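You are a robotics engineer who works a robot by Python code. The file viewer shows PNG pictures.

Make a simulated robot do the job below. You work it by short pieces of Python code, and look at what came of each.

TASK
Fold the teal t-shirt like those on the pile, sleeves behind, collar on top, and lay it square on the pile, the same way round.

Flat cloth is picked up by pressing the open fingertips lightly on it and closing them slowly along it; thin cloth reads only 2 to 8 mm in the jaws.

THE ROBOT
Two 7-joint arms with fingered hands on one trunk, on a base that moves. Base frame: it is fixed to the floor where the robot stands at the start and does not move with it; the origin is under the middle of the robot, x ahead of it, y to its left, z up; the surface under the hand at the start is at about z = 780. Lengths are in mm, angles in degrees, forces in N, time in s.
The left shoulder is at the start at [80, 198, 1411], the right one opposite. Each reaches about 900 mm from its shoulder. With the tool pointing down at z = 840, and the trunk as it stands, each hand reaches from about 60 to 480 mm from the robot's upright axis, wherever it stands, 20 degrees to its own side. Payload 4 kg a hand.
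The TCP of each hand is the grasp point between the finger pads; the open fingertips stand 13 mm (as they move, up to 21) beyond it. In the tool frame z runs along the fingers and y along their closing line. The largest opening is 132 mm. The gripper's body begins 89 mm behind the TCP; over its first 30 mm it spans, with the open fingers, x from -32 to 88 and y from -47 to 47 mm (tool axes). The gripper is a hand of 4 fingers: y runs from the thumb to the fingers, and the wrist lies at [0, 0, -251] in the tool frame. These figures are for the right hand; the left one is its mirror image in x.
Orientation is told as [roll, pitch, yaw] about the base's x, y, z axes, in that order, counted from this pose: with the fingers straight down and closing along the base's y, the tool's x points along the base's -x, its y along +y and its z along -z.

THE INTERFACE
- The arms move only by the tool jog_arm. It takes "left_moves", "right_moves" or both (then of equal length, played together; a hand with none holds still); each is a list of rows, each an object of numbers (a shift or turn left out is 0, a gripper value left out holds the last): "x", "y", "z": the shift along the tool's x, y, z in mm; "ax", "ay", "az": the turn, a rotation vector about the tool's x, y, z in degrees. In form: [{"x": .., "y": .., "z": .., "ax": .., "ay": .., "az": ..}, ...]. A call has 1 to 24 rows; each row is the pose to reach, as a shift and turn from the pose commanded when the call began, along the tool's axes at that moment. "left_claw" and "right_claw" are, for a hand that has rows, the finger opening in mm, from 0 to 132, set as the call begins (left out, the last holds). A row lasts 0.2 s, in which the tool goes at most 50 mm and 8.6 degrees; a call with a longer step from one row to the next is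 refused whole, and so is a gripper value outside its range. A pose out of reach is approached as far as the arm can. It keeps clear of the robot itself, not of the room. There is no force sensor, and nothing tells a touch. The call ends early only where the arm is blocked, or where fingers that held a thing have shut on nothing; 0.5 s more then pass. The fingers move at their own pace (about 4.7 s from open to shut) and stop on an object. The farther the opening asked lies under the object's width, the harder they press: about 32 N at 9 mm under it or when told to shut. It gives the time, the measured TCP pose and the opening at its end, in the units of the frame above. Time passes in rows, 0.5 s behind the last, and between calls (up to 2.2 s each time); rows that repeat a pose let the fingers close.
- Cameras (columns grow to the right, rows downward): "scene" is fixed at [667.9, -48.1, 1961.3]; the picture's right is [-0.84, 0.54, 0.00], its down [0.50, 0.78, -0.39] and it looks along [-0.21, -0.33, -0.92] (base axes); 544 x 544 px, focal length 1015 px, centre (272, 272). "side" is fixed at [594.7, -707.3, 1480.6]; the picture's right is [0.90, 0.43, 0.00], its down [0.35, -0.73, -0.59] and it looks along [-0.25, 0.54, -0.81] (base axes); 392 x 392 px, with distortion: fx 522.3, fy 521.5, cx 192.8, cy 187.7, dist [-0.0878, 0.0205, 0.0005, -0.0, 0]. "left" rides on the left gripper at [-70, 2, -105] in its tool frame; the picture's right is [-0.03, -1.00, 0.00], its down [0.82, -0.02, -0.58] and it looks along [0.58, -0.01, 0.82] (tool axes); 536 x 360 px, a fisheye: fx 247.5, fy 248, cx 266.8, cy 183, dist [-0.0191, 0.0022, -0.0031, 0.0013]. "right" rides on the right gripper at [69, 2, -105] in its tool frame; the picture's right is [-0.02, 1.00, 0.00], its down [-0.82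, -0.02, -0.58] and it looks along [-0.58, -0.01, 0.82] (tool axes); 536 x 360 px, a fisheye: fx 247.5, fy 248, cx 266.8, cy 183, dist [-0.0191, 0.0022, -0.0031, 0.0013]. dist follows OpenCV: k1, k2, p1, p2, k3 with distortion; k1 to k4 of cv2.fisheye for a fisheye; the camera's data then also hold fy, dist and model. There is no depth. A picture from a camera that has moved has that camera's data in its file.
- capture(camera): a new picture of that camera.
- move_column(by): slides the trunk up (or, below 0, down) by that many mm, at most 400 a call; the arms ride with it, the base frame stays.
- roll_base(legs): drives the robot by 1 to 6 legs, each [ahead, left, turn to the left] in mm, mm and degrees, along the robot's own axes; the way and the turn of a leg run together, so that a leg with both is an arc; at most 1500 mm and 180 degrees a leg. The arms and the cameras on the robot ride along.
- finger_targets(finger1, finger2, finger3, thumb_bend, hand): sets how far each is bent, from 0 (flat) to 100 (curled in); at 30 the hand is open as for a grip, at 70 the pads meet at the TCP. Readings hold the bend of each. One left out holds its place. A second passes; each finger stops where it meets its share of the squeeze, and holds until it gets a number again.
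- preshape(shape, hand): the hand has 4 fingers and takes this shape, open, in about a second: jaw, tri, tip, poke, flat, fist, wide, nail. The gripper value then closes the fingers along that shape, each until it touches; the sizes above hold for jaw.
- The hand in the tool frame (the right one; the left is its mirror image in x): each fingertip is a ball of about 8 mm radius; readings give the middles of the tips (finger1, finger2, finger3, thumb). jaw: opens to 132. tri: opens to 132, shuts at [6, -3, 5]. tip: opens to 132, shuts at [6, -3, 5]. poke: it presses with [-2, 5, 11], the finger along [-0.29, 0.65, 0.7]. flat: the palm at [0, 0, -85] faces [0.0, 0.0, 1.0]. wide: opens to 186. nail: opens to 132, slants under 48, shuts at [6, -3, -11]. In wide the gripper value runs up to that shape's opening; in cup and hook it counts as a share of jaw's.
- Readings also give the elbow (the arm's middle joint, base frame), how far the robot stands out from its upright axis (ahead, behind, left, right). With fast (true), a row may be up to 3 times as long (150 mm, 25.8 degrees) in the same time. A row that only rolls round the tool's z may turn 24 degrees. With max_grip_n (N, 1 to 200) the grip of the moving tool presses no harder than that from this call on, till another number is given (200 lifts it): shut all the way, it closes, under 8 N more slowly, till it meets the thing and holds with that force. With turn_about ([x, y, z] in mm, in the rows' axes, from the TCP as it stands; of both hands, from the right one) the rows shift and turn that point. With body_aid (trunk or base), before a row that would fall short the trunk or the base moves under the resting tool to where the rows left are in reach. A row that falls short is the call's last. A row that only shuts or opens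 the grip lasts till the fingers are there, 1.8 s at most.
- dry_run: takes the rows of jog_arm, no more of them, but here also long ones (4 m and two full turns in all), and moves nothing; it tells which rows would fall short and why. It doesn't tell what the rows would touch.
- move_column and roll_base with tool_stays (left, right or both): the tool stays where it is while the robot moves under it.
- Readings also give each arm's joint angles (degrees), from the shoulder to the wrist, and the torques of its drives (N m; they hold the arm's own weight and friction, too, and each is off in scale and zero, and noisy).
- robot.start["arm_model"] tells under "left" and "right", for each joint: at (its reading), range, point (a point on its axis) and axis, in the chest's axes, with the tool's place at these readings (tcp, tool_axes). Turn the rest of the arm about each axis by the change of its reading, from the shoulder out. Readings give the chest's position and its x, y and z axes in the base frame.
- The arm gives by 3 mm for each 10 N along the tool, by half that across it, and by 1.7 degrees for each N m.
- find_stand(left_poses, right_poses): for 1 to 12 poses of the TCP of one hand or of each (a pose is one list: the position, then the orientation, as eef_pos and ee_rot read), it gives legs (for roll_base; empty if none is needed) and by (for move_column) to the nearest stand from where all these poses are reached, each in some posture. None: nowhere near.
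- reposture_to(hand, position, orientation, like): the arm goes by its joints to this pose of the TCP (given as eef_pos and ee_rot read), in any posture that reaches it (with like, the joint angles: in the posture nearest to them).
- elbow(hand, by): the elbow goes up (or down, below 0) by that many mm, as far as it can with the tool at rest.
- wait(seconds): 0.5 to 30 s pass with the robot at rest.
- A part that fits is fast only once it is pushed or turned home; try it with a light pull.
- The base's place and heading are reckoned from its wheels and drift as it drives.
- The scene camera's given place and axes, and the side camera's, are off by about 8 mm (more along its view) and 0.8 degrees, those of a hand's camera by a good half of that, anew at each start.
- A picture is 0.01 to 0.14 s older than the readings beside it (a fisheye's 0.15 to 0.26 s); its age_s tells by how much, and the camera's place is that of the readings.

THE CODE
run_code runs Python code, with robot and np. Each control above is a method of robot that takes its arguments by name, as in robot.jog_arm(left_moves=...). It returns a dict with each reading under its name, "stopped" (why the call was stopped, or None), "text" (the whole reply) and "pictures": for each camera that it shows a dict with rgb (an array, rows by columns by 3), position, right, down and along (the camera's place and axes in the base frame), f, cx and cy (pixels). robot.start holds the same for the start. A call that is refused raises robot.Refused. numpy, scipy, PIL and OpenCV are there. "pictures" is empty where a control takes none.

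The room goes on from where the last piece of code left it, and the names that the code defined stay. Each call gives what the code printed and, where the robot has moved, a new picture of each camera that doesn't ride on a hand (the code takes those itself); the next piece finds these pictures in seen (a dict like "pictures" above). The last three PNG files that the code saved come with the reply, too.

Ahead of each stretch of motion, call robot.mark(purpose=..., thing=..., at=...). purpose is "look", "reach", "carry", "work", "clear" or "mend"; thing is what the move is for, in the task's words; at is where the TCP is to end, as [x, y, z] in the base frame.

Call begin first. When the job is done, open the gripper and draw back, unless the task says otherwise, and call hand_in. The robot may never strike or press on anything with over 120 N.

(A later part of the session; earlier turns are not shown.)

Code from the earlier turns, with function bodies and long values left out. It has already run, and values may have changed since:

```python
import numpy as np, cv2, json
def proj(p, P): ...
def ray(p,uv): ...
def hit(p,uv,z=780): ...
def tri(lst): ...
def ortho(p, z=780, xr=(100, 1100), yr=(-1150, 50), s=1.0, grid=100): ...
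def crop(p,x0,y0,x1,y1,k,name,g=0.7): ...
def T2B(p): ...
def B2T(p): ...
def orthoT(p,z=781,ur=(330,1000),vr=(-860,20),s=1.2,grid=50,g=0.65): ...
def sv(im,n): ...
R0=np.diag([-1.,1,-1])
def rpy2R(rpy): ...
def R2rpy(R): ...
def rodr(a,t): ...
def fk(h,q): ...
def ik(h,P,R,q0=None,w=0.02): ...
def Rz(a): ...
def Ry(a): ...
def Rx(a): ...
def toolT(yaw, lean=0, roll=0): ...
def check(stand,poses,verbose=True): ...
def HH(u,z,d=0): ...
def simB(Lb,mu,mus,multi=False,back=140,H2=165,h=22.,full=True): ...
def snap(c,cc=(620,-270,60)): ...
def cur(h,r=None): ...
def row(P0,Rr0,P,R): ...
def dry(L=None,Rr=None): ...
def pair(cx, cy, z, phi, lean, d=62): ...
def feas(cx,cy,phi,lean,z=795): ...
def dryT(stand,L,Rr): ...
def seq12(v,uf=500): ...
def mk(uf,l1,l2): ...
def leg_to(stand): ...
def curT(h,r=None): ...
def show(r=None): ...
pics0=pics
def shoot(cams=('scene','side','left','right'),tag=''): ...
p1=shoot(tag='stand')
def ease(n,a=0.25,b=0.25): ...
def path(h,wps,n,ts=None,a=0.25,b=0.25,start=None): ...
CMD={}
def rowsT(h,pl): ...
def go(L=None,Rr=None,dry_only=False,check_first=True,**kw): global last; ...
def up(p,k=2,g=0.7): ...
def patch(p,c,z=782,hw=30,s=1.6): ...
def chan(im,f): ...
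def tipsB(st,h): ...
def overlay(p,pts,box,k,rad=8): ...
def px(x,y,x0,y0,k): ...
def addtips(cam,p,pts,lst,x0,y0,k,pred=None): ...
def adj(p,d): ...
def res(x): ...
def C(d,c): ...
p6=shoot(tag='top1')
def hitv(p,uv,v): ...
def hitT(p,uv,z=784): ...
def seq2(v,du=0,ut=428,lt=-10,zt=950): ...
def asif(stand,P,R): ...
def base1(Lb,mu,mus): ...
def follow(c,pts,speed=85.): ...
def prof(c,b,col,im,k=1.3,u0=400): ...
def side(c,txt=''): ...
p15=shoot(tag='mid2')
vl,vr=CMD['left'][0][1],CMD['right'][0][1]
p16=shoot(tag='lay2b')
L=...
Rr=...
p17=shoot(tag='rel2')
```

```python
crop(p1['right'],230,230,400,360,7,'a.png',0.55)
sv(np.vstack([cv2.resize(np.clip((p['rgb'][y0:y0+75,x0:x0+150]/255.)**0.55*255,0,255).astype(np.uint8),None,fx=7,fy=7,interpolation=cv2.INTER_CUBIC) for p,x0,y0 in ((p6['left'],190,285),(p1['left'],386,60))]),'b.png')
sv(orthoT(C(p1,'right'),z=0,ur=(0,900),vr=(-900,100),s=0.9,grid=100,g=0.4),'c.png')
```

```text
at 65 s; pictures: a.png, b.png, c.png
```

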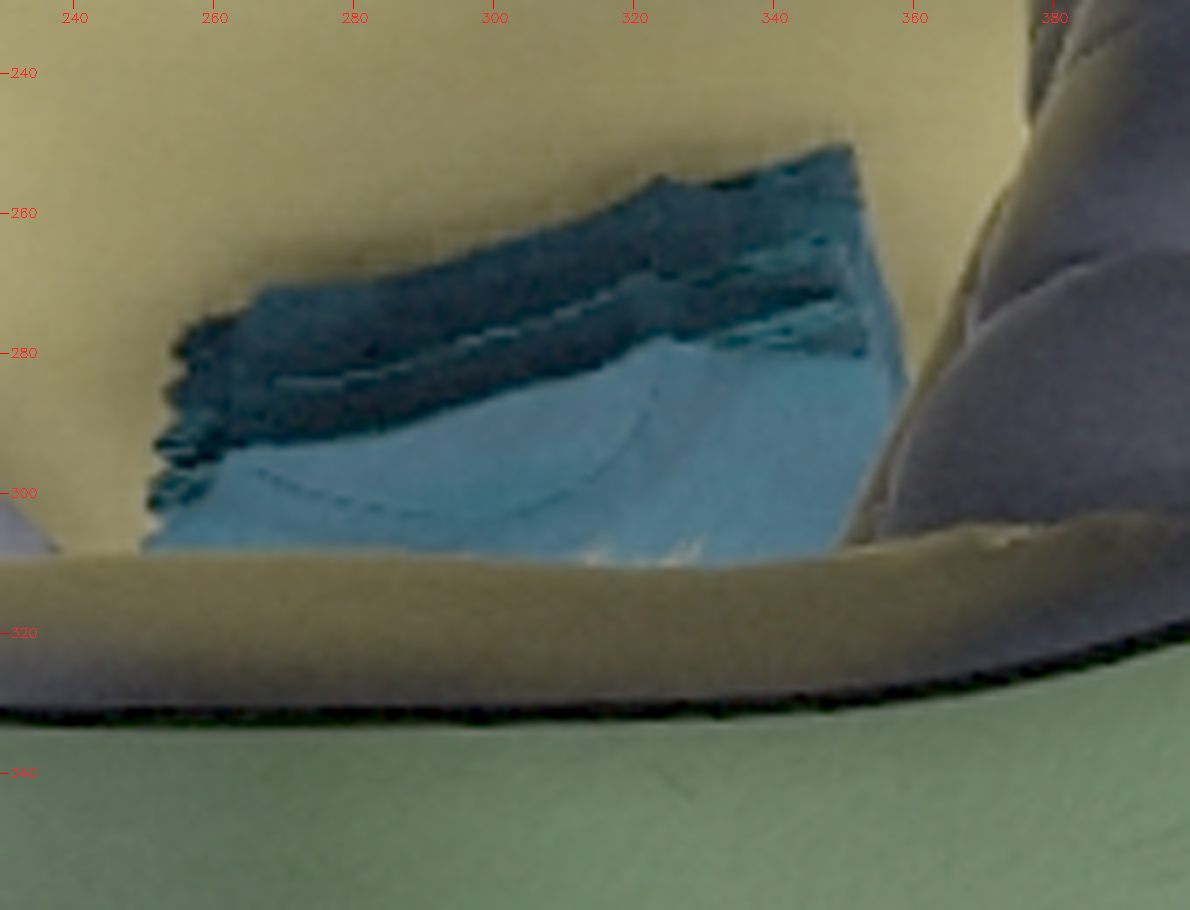

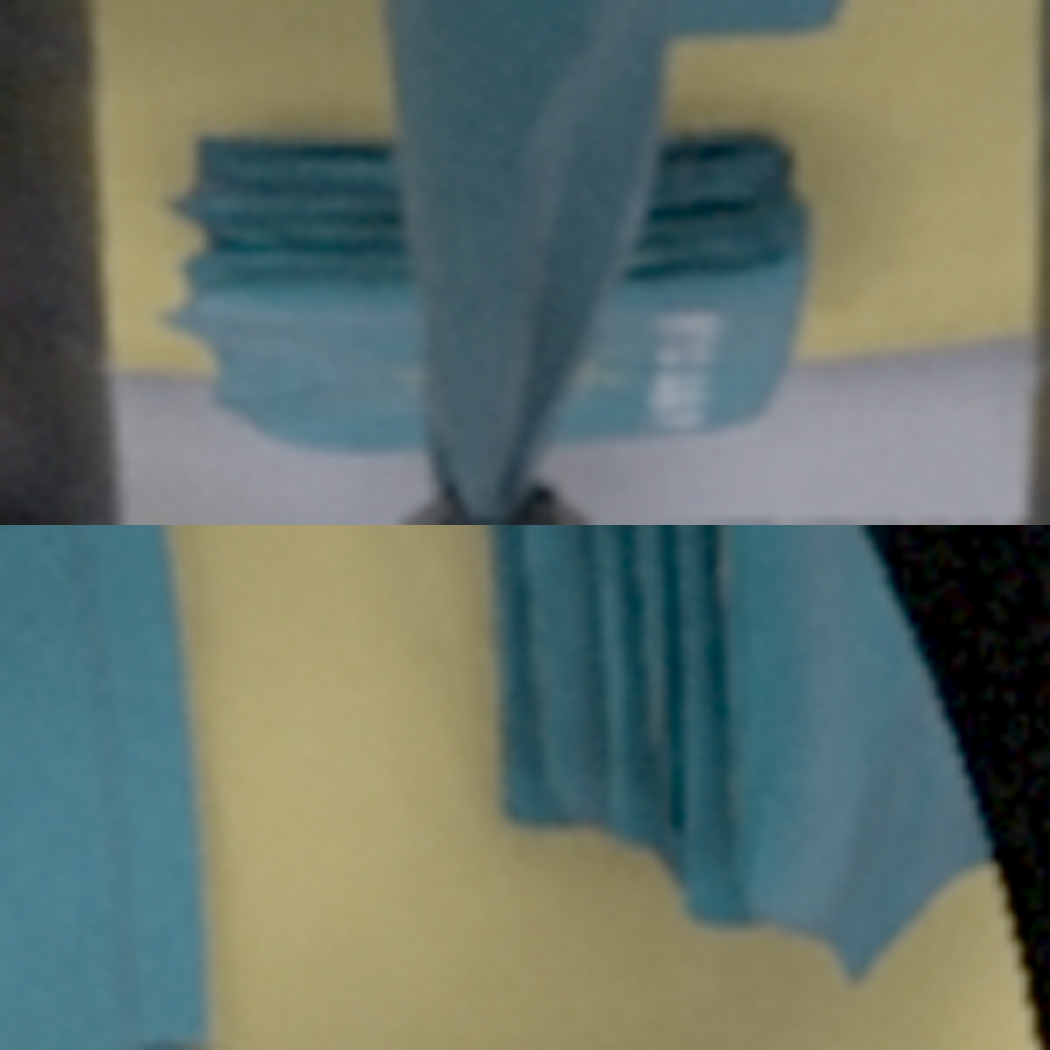

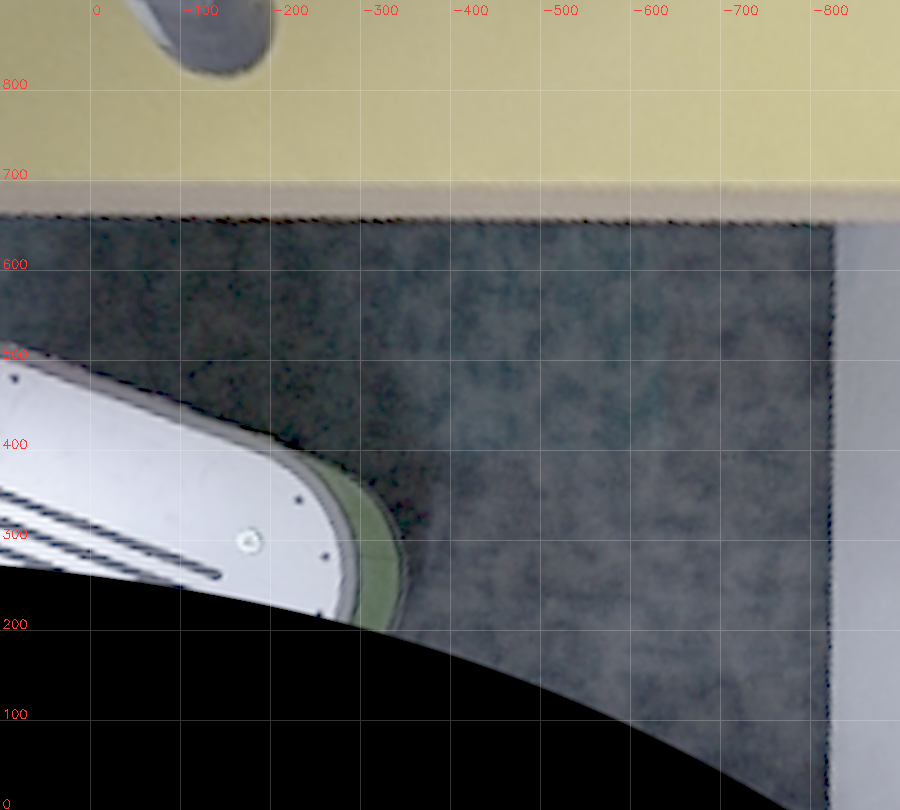

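```python
sc=C(pics0,'scene')
def triT(l): X,e=tri(l); return B2T(X),np.round(e,1)
print('left tip',triT([(sc,(160,99.3)),(C(p1,'right'),(325,277.7)),(C(p1,'left'),(507.8,125.1)),(C(p6,'left'),(212.6,330))]))
print('right tip',triT([(sc,(135.7,40)),(C(p1,'right'),(261,294)),(C(p6,'left'),(220,342))]))
print('sun',triT([(sc,(60.5,94.5)),(C(pics0,'right'),(76,232.8))]))
print('bottom FL corner',triT([(sc,(160.3,154)),(C(p1,'right'),(350.5,250.5)),(C(p6,'left'),(218,304.3))]))
pl=C(p6,'left')
for uv in [(804/7+189.5,270/7+284.5),(795/7+189.5,340/7+284.5),(765/7+189.5,415/7+284.5)]: print('far edge',hitT(pl,uv,825))
sv(np.hstack([orthoT(sc,z=834,ur=(540,860),vr=(-790,-520),s=2.2),orthoT(C(pics0,'right'),z=834,ur=(540,860),vr=(-790,-520),s=2.2)]),'a.png')
def pairT(cu,cv,z,ang,lean=0,roll=0,d=62):
    # ang: 0 = as picked (left hand at +u), 90 = as placed (left hand at +v)
    e=np.array([np.cos(np.radians(ang)),np.sin(np.radians(ang)),0]); c=np.array([cu,cv,z],float); R=toolT(ang,lean,roll)
    return (c+d*e,R),(c-d*e,R)
def dryP(st,seq):
    return dryT(st,[s[0] for s in seq],[s[1] for s in seq])[:400]
here=(203.35,-99.04,-20.7)
app=[(((690,-170,870),toolT(45)),((600,-390,870),toolT(45))),pairT(613.5,-268,850,0,d=70),pairT(613.5,-268,798,0),pairT(613.5,-245,798,0)]
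print('pick',dryP(here,app+[pairT(613.5,-255,975,0)]))
for S3 in [(290,-390,-25,1422),(280,-380,-20.7,1422),(290,-400,-20.7,1422),(300,-410,-25,1422)]:
    loc=lambda st,x,y:np.array(st[:2])+(Rz(st[2])@[x,y,0])[:2]
    c0=loc(S3,440,-10)
    seq=[pairT(*loc(S3,440,-10),1025,90+S3[2]-40,d=100),pairT(*c0,1025,S3[2]+20.7),pairT(*loc(S3,420,-60),1025,45),pairT(560,-651,1025,90),pairT(700,-651,930,90,5,-3),pairT(790,-651,862,90,12,-5),pairT(802,-651,872,90,8,-5)]
    print(S3,dryP(S3,seq))
```

```text
left tip (array([ 573.96, -608.6 ,  832.52]), array([0.4, 0.8, 1.4, 2.2]))
right tip (array([ 579.82, -711.53,  830.2 ]), array([1.8, 1.4, 0.8]))
sun (array([ 694.68, -649.74,  840.69]), array([0.2, 0.2]))
bottom FL corner (array([ 592.57, -560.18,  783.04]), array([1.5, 0.8, 0.8]))
far edge [ 794.01 -594.47  825.  ]
far edge [ 801.95 -668.28  825.  ]
far edge [ 803.84 -765.99  825.  ]
pick right hand would fall short: row 4 (row 4: the arm would meet the other arm; short by 4.0 mm and 0.0 degrees; another posture of the arm reaches the last pose; with body_aid the robot looks for a place from which the rows are in r
(290, -390, -25, 1422) every row is in reach
(280, -380, -20.7, 1422) every row is in reach
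(290, -400, -20.7, 1422) every row is in reach
(300, -410, -25, 1422) every row is in reach
at 65 s; pictures: scene, side, a.png
```

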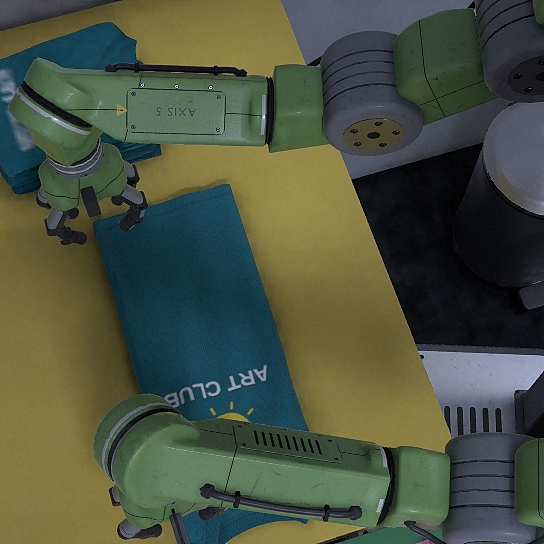

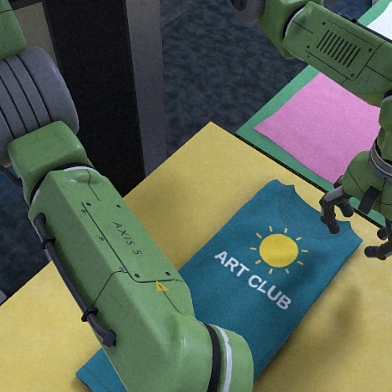

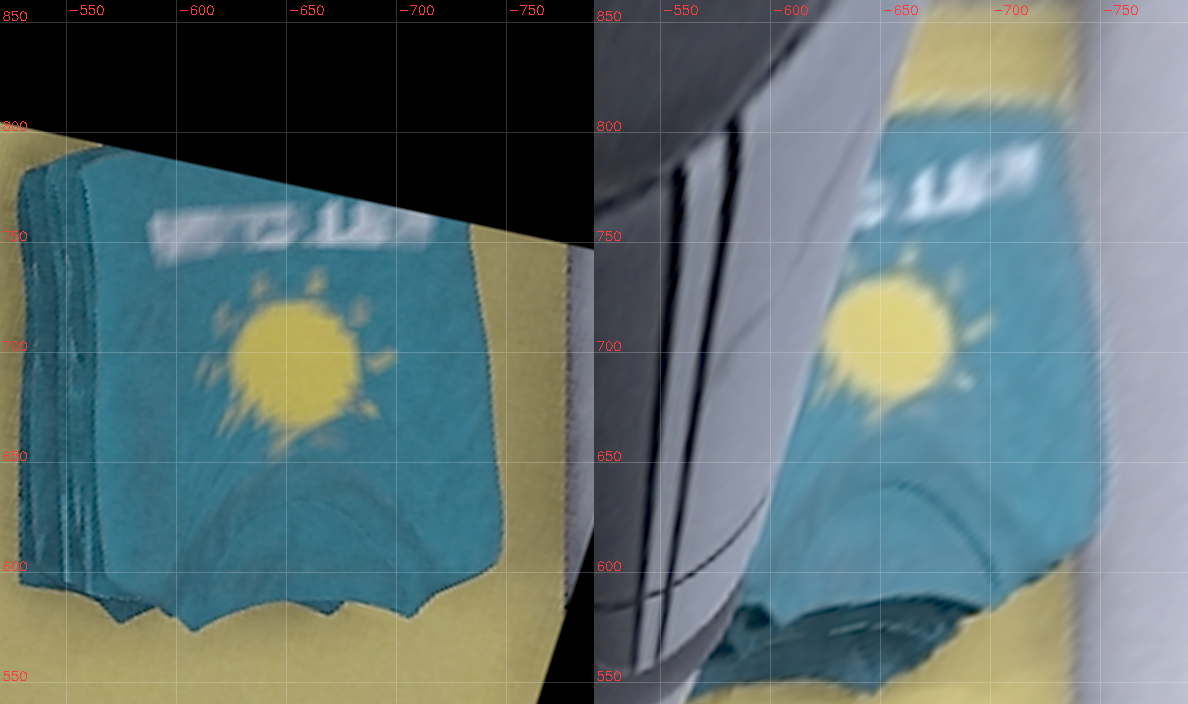

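```python
sv(np.hstack([orthoT(C(p17,'left'),z=788,ur=(500,740),vr=(-300,-20),s=2.2),orthoT(C(p17,'right'),z=788,ur=(500,740),vr=(-520,-240),s=2.2)]),'a.png')
def pickT(cu,cv,z,ang=0,sp=3.,d=62,lean=0,roll=0):
    e=np.array([np.cos(np.radians(ang)),np.sin(np.radians(ang)),0]); c=np.array([cu,cv,z],float); W=Rx(roll)@Ry(lean)@Rz(ang)
    return (c+d*e,W@Ry(sp)@R0),(c-d*e,W@Ry(-sp)@R0)
hl,hr=pickT(613.5,-268,828)
L=path('left',[((688,-190,858),toolT(40)),hl],17,ts=[0.55,1],a=0.25,b=0.35)
Rr=path('right',[((585,-385,858),toolT(40)),hr],17,ts=[0.55,1],a=0.25,b=0.35)
ex=[pickT(613.5,-268,798),pickT(613.5,-291,798),pickT(613.5,-280,900),pickT(613.5,-275,975)]
go(L+[e[0] for e in ex],Rr+[e[1] for e in ex],dry_only=True)
for sp in (0,3):
  for dv in (0,15,30,45):
    ex=[pickT(613.5,-268+dv,798,sp=sp)]
    print(sp,dv,robot.dry_run(left_moves=rowsT('left',L+[ex[0][0]]),right_moves=rowsT('right',Rr+[ex[0][1]]))['text'][:90].split('\n')[0])
```

```text
DRY: every row is in reach
left fingertips at the last pose, as now bent (base frame): [[609.0, -416.0, 969.0], [574.0, -406.0, 971.0], [560.0, -462.0, 971.0], [595.0, -470.0, 969.0]]
right fingertips at the last pose, as now bent (base frame): [[453.0, -375.0, 969.0], [488.0, -384.0, 971.0], [474.0, -438.0, 971.0], [439.0, -429.0, 969.0]]
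0 0 every row is in reach
0 15 every row is in reach
0 30 every row is in reach
0 45 right hand would fall short: row 18 (row 18: the arm would meet the other arm; short by 5.
3 0 every row is in reach
3 15 every row is in reach
3 30 every row is in reach
3 45 every row is in reach
at 65 s; pictures: scene, side, a.png
```

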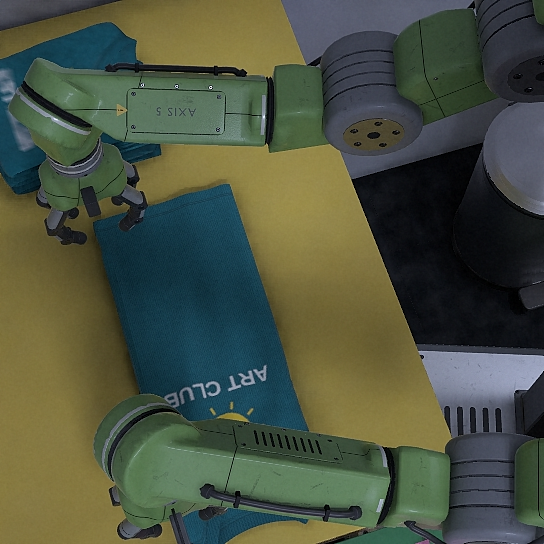

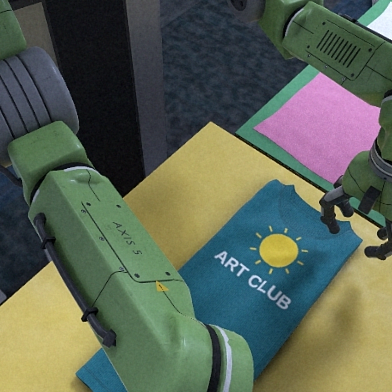

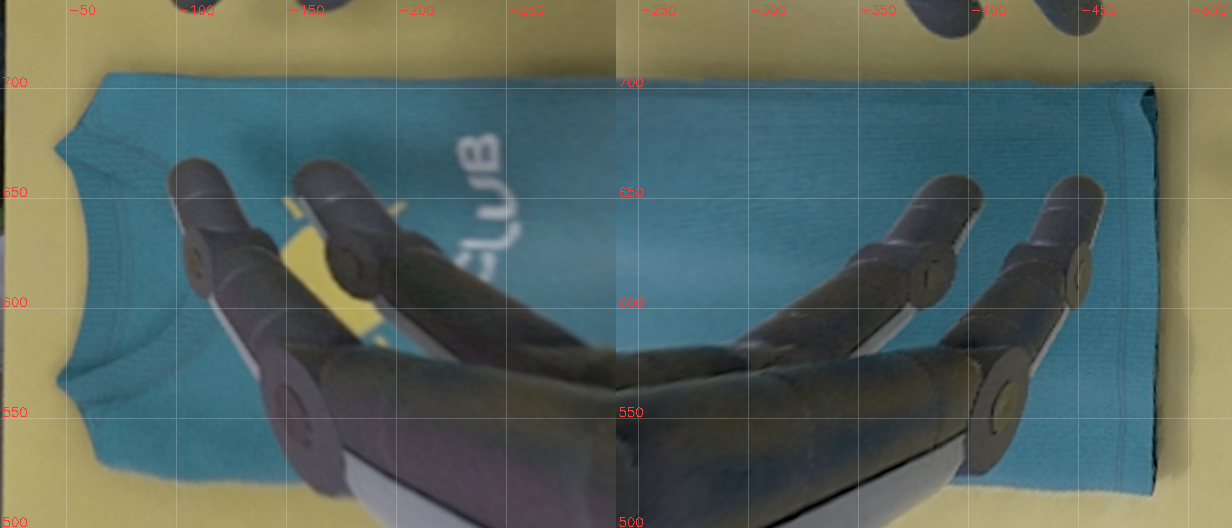

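```python
robot.mark(purpose='reach',thing='teal t-shirt',at=[float(a) for a in T2B((675,-272,799))])
hl,hr=pickT(613,-272.5,826); tl,tr=pickT(613,-272.5,799)
L=path('left',[((688,-190,858),toolT(40)),hl,tl],22,ts=[0.48,0.9,1],a=0.2,b=0.45)
Rr=path('right',[((585,-385,858),toolT(40)),hr,tr],22,ts=[0.48,0.9,1],a=0.2,b=0.45)
ok=go(L,Rr,left_claw=46,right_claw=46); show()
p18=shoot(tag='touch3')
sv(np.vstack([up(p18['left'],1.7),up(p18['right'],1.7)]),'a.png')
sv(np.vstack([orthoT(C(p18,'left'),z=788,ur=(610,740),vr=(-400,-140),s=3),orthoT(C(p18,'right'),z=788,ur=(490,620),vr=(-400,-140),s=3)]),'b.png')
```

```text
t 69.7 stopped None robot [203.44 -99.02] -20.7 chest z 1372.0
  left [ 675.7  -271.61  799.7 ] [0.1 3.  0.3] gap 46.5 bend [56.0, 56.0, 57.0, 56.0] 
     tips [[-17.5, 30.3, 4.6], [18.0, 31.1, 4.9], [17.1, -30.1, 4.9], [-18.7, -30.7, 5.6]] 
     q [-23.4, 13.4, 22.3, 53.1, 146.0, 110.9, -81.7] tau [0.46, 13.24, 11.85, 6.11, 0.1, 0.07, -0.02]
  right [ 550.43 -272.33  800.  ] [ 0.1 -3.  -0.1] gap 46.5 bend [56.0, 56.0, 56.0, 56.0] 
     tips [[17.9, 30.7, 5.2], [-18.3, 30.3, 5.3], [-17.7, -30.8, 5.1], [17.8, -30.5, 4.9]] 
     q [-28.0, -10.2, 15.6, 92.9, 140.3, 117.2, 58.1] tau [2.47, 6.86, 7.49, 6.47, -0.02, -0.01, -0.08]
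at 70 s; pictures: scene, side, a.png, b.png
```

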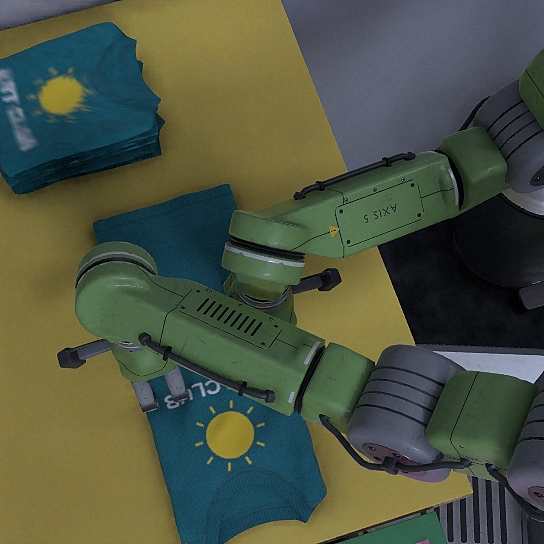

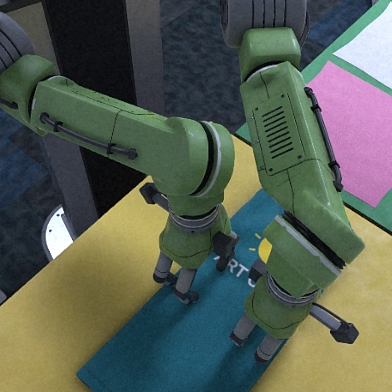

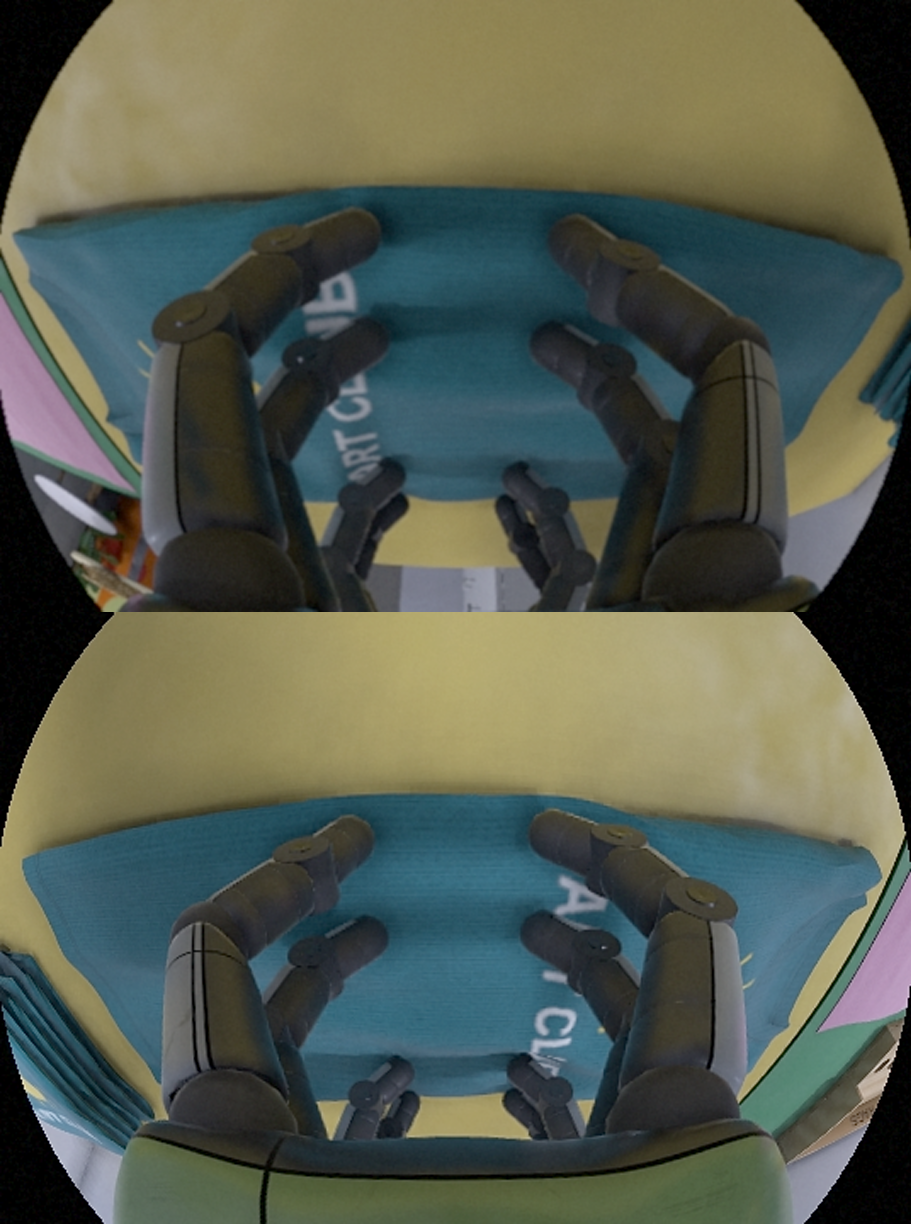

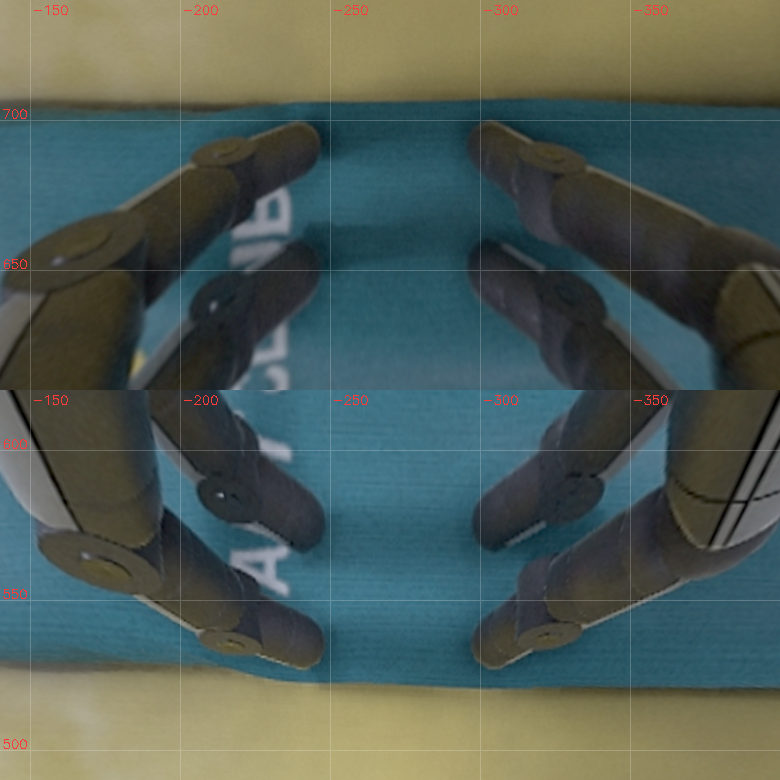

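```python
robot.mark(purpose='work',thing='teal t-shirt',at=[float(a) for a in T2B((675,-294,797))])
seq=[pickT(613,-272.5-21.5*(i+1)/8,797,sp=1.5) for i in range(8)]; seq+=[seq[-1]]
ok=go([s[0] for s in seq],[s[1] for s in seq],left_claw=0,right_claw=0); show()
p19=shoot(tag='pinch3')
sv(np.vstack([up(p19['left'],1.7,0.55),up(p19['right'],1.7,0.55)]),'a.png')
sv(np.hstack([cv2.resize(np.clip((p19[h]['rgb'][85:315,200:340]/255.)**0.5*255,0,255).astype(np.uint8),None,fx=4.5,fy=4.5,interpolation=cv2.INTER_CUBIC) for h in ('left','right')]),'b.png')
crop(p19['side'],80,200,340,392,4,'c.png',0.55)
```

```text
t 72.0 stopped None robot [203.44 -99.02] -20.7 chest z 1372.1
  left [ 675.9 -293.9  799.3] [-0.   1.4  0.3] gap 0.8 bend [67.0, 67.0, 68.0, 70.0] 
     tips [[-18.1, 11.1, 7.0], [18.1, 11.7, 5.9], [17.5, -11.3, 6.8], [-17.6, -9.4, 5.9]] 
     q [-25.8, 17.0, 20.1, 50.6, 146.6, 107.6, -77.7] tau [0.19, 11.19, 10.16, 5.25, 0.0, 0.12, -0.06]
  right [ 551.75 -292.98  800.3 ] [ 0.3 -1.5  0. ] gap 0.0 bend [66.0, 68.0, 67.0, 70.0] 
     tips [[18.0, 13.6, 6.2], [-17.7, 10.3, 7.5], [-17.6, -11.9, 7.2], [17.3, -7.4, 5.7]] 
     q [-24.1, -9.4, 16.2, 91.4, 139.7, 119.2, 53.1] tau [2.41, 5.04, 6.32, 4.92, -0.12, 0.05, -0.09]
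at 73 s; pictures: scene, side, a.png, b.png, c.png
```

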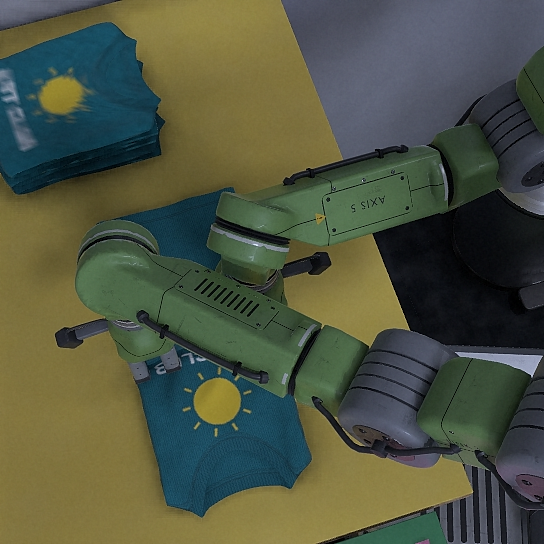

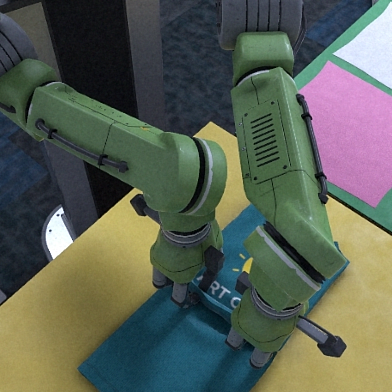

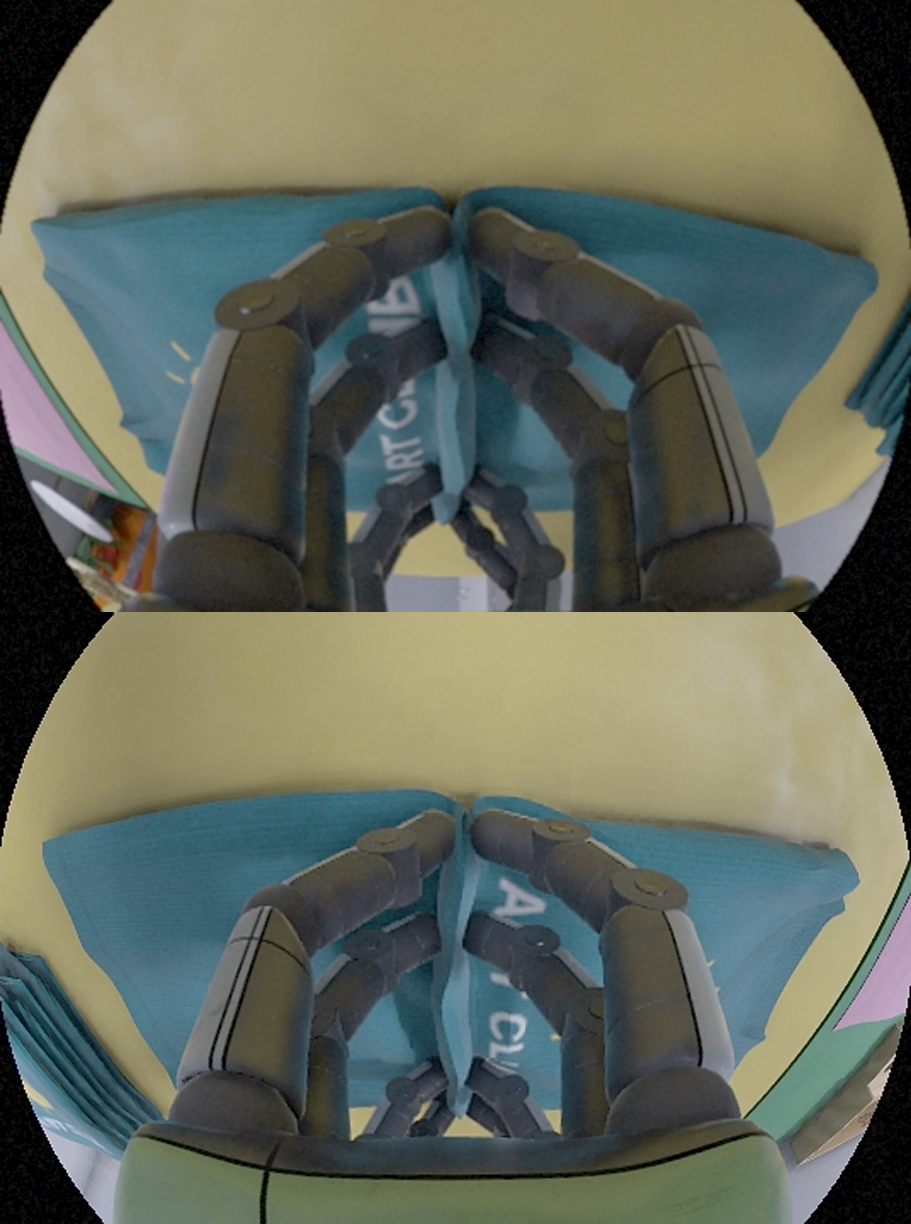

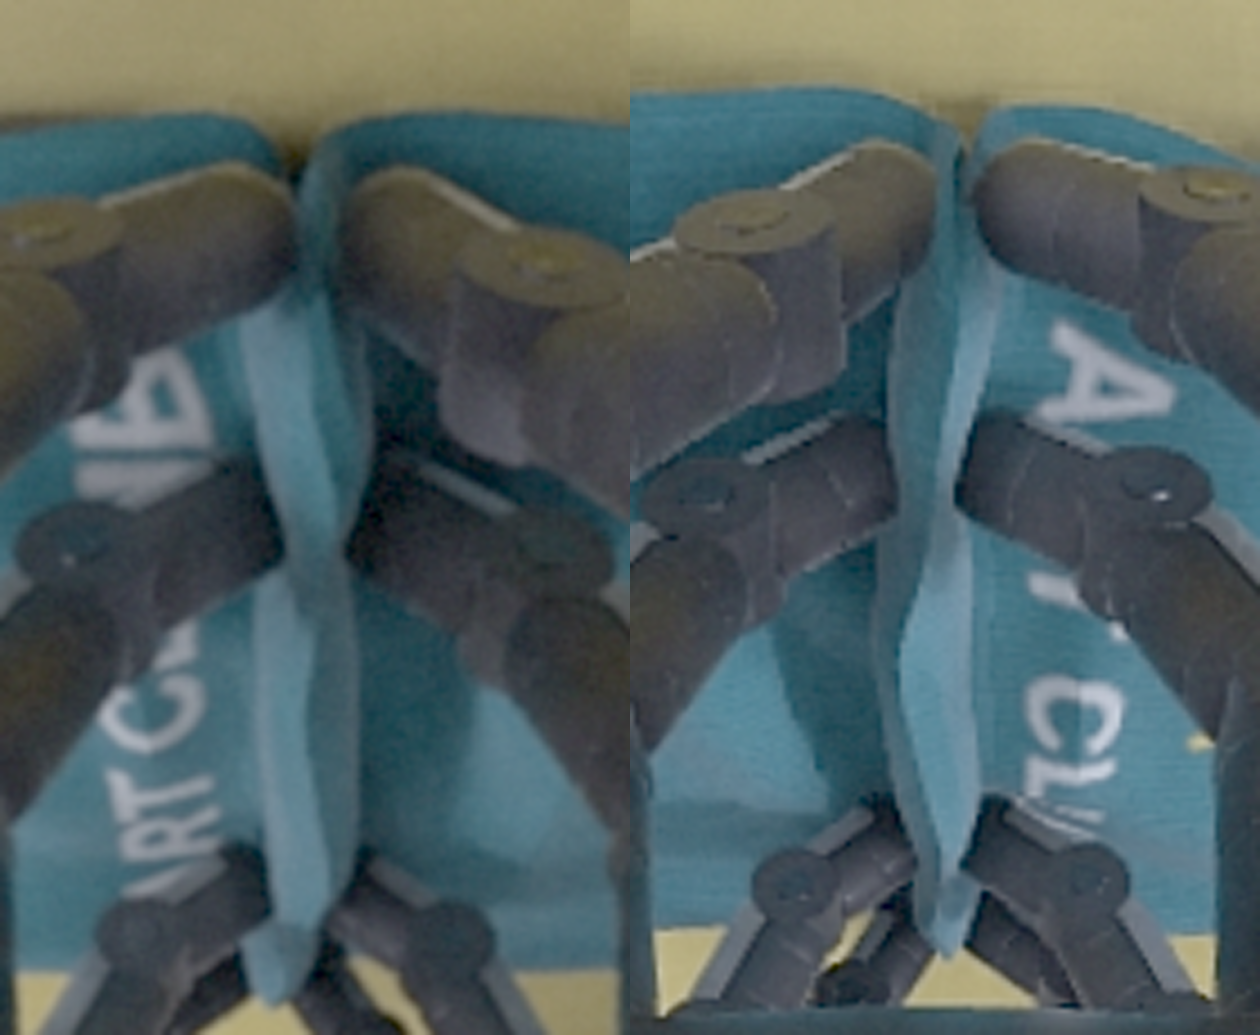

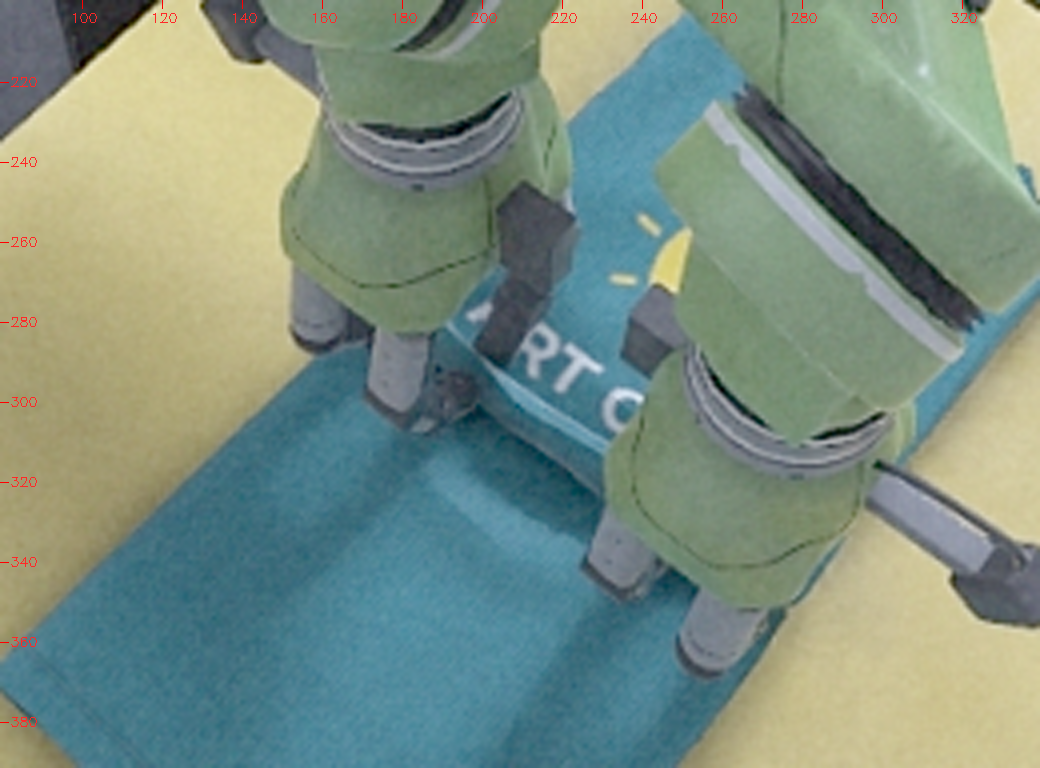

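```python
robot.mark(purpose='work',thing='teal t-shirt',at=[float(a) for a in T2B((675,-294,1025))])
tl,tr=pickT(613,-294,975,sp=1.5,d=62.5)
L=path('left',[tl],14,a=0.35,b=0.3); Rr=path('right',[tr],14,a=0.35,b=0.3)
ok=go(L,Rr); show()
p20=shoot(tag='lift3')
sv(np.vstack([up(p20['left'],1.7,0.55),up(p20['right'],1.7,0.55)]),'a.png')
crop(p20['side'],60,120,392,392,3.2,'b.png',0.55)
crop(p20['scene'],0,180,400,544,2.5,'c.png',0.55)
```

```text
t 77.3 stopped None robot [203.44 -99.02] -20.7 chest z 1371.9
  left [ 677.35 -293.92  975.1 ] [0.1 1.5 0.2] gap 0.0 bend [68.0, 69.0, 69.0, 70.0] 
     tips [[-18.4, 11.1, 6.2], [17.9, 9.5, 6.3], [18.1, -8.0, 6.1], [-18.9, -7.1, 5.5]] 
     q [-25.8, 7.9, 50.8, 52.7, 121.2, 147.5, -102.8] tau [0.64, 14.22, 13.86, 6.58, -0.04, -0.01, -0.02]
  right [ 550.42 -293.85  975.  ] [ 0.2 -1.5 -0. ] gap 0.0 bend [67.0, 69.0, 69.0, 70.0] 
     tips [[18.8, 12.5, 5.5], [-17.8, 9.0, 5.3], [-18.0, -10.2, 6.2], [18.3, -4.4, 5.1]] 
     q [-24.1, -27.0, 62.4, 84.5, 104.7, 165.1, 18.3] tau [3.09, 6.32, 10.65, 6.65, 0.04, -0.01, -0.06]
at 78 s; pictures: scene, side, a.png, b.png, c.png
```

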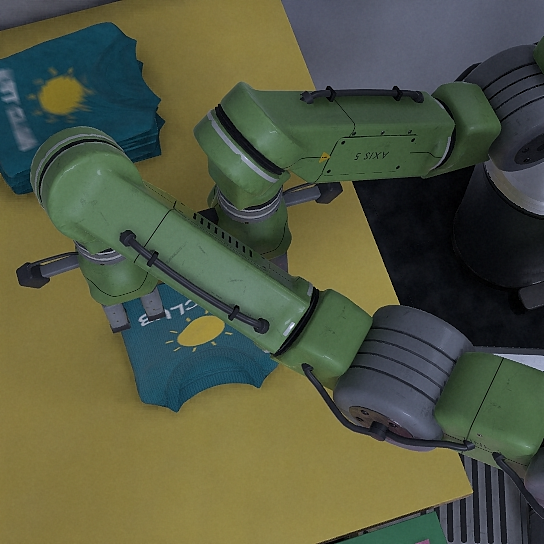

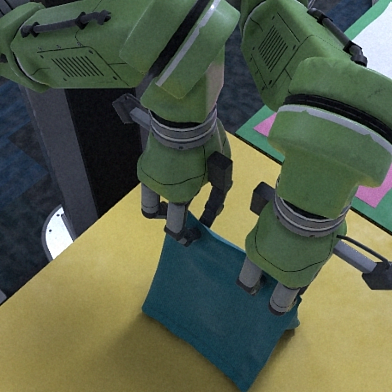

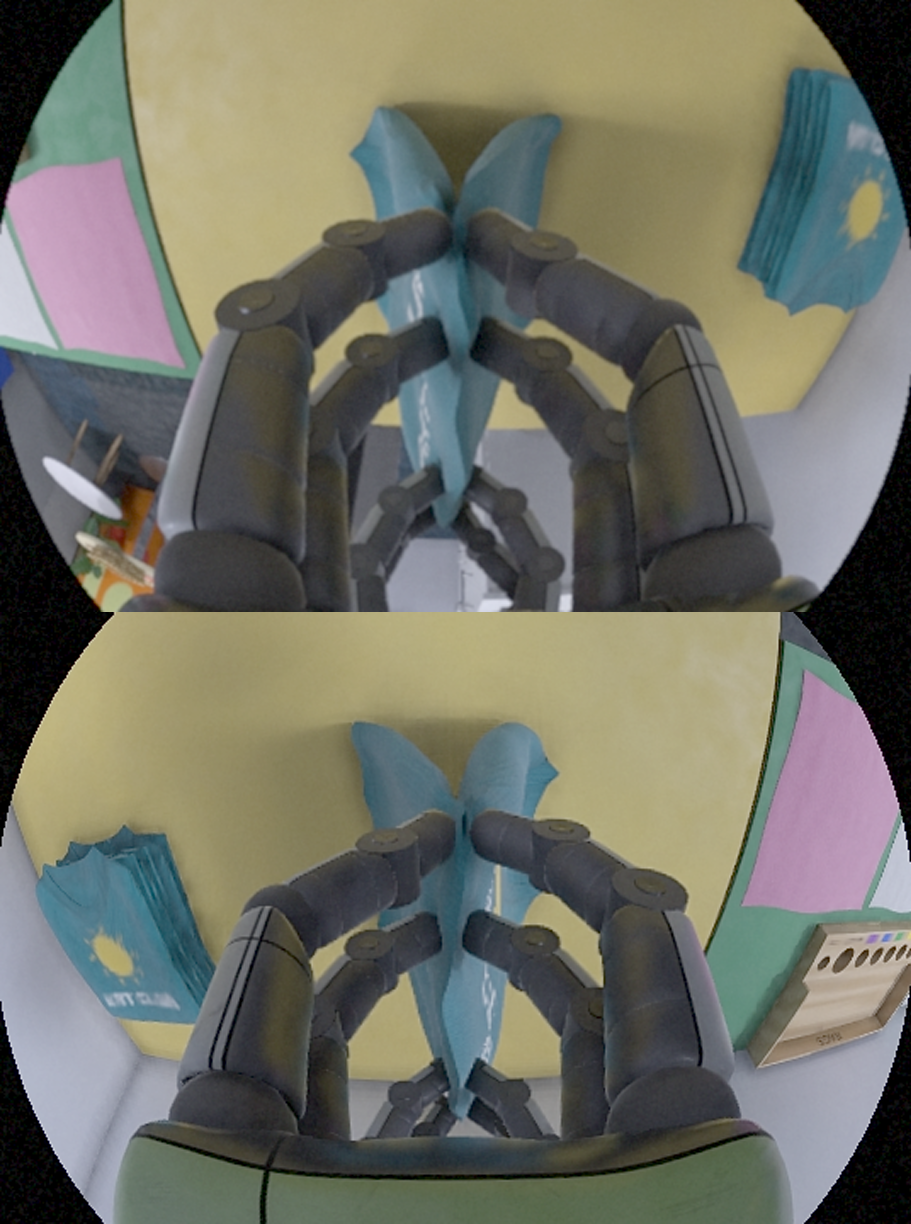

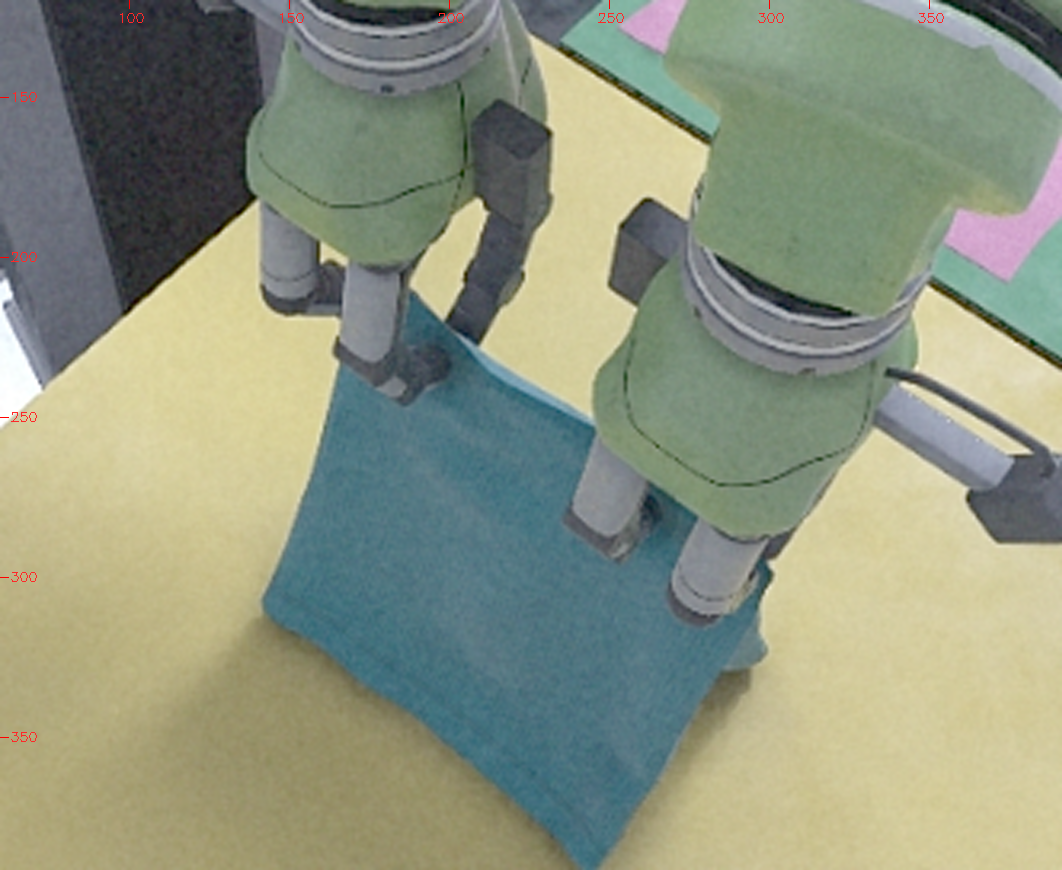

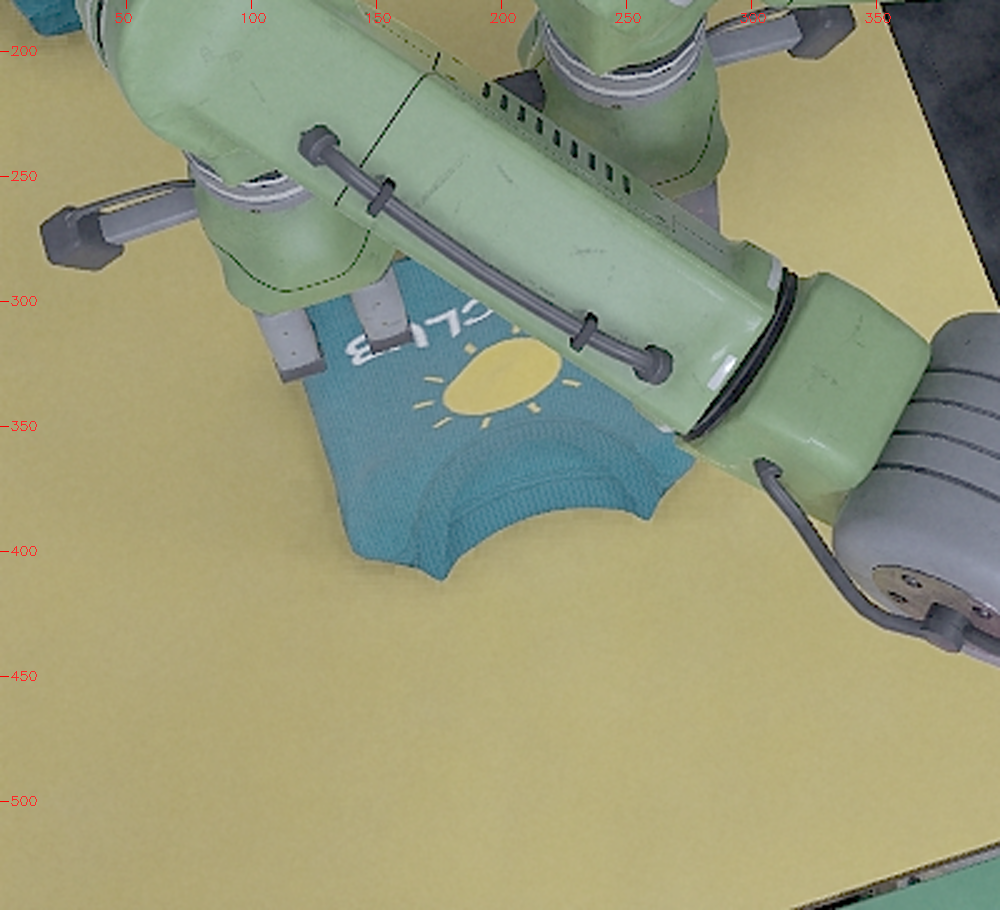

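```python
robot.mark(purpose='carry',thing='teal t-shirt',at=[float(a) for a in T2B((790,-589,865))])
last=robot.move_column(by=52); show()
for h in ('left','right'): CMD[h]=curT(h)
p21=shoot(tag='hang3')
sv(np.vstack([up(p21['left'],1.7,0.55),up(p21['right'],1.7,0.55)]),'a.png')
crop(p21['side'],60,120,392,392,3.2,'b.png',0.55)
crop(p21['scene'],0,180,400,480,2.5,'c.png',0.55)
```

```text
t 78.9 stopped None robot [203.44 -99.02] -20.7 chest z 1421.8
  left [ 677.06 -293.59 1026.6 ] [0.1 1.5 0.2] gap 0.0 bend [68.0, 69.0, 69.0, 70.0] 
     tips [[-18.4, 11.1, 6.2], [17.9, 9.5, 6.3], [18.1, -8.0, 6.1], [-18.9, -7.1, 5.5]] 
     q [-25.8, 7.5, 51.7, 52.4, 121.1, 147.7, -103.0] tau [0.11, 13.26, 14.18, 6.51, -0.12, 0.1, -0.1]
  right [ 550.94 -294.23 1027.4 ] [ 0.2 -1.4 -0. ] gap 0.0 bend [67.0, 69.0, 69.0, 70.0] 
     tips [[18.8, 12.5, 5.5], [-17.8, 9.0, 5.3], [-18.0, -10.2, 6.2], [18.3, -4.4, 5.1]] 
     q [-24.1, -27.8, 64.2, 83.4, 105.3, 164.5, 18.8] tau [1.9, 6.43, 11.14, 6.93, -0.07, 0.21, -0.04]
at 80 s; pictures: scene, side, a.png, b.png, c.png
```

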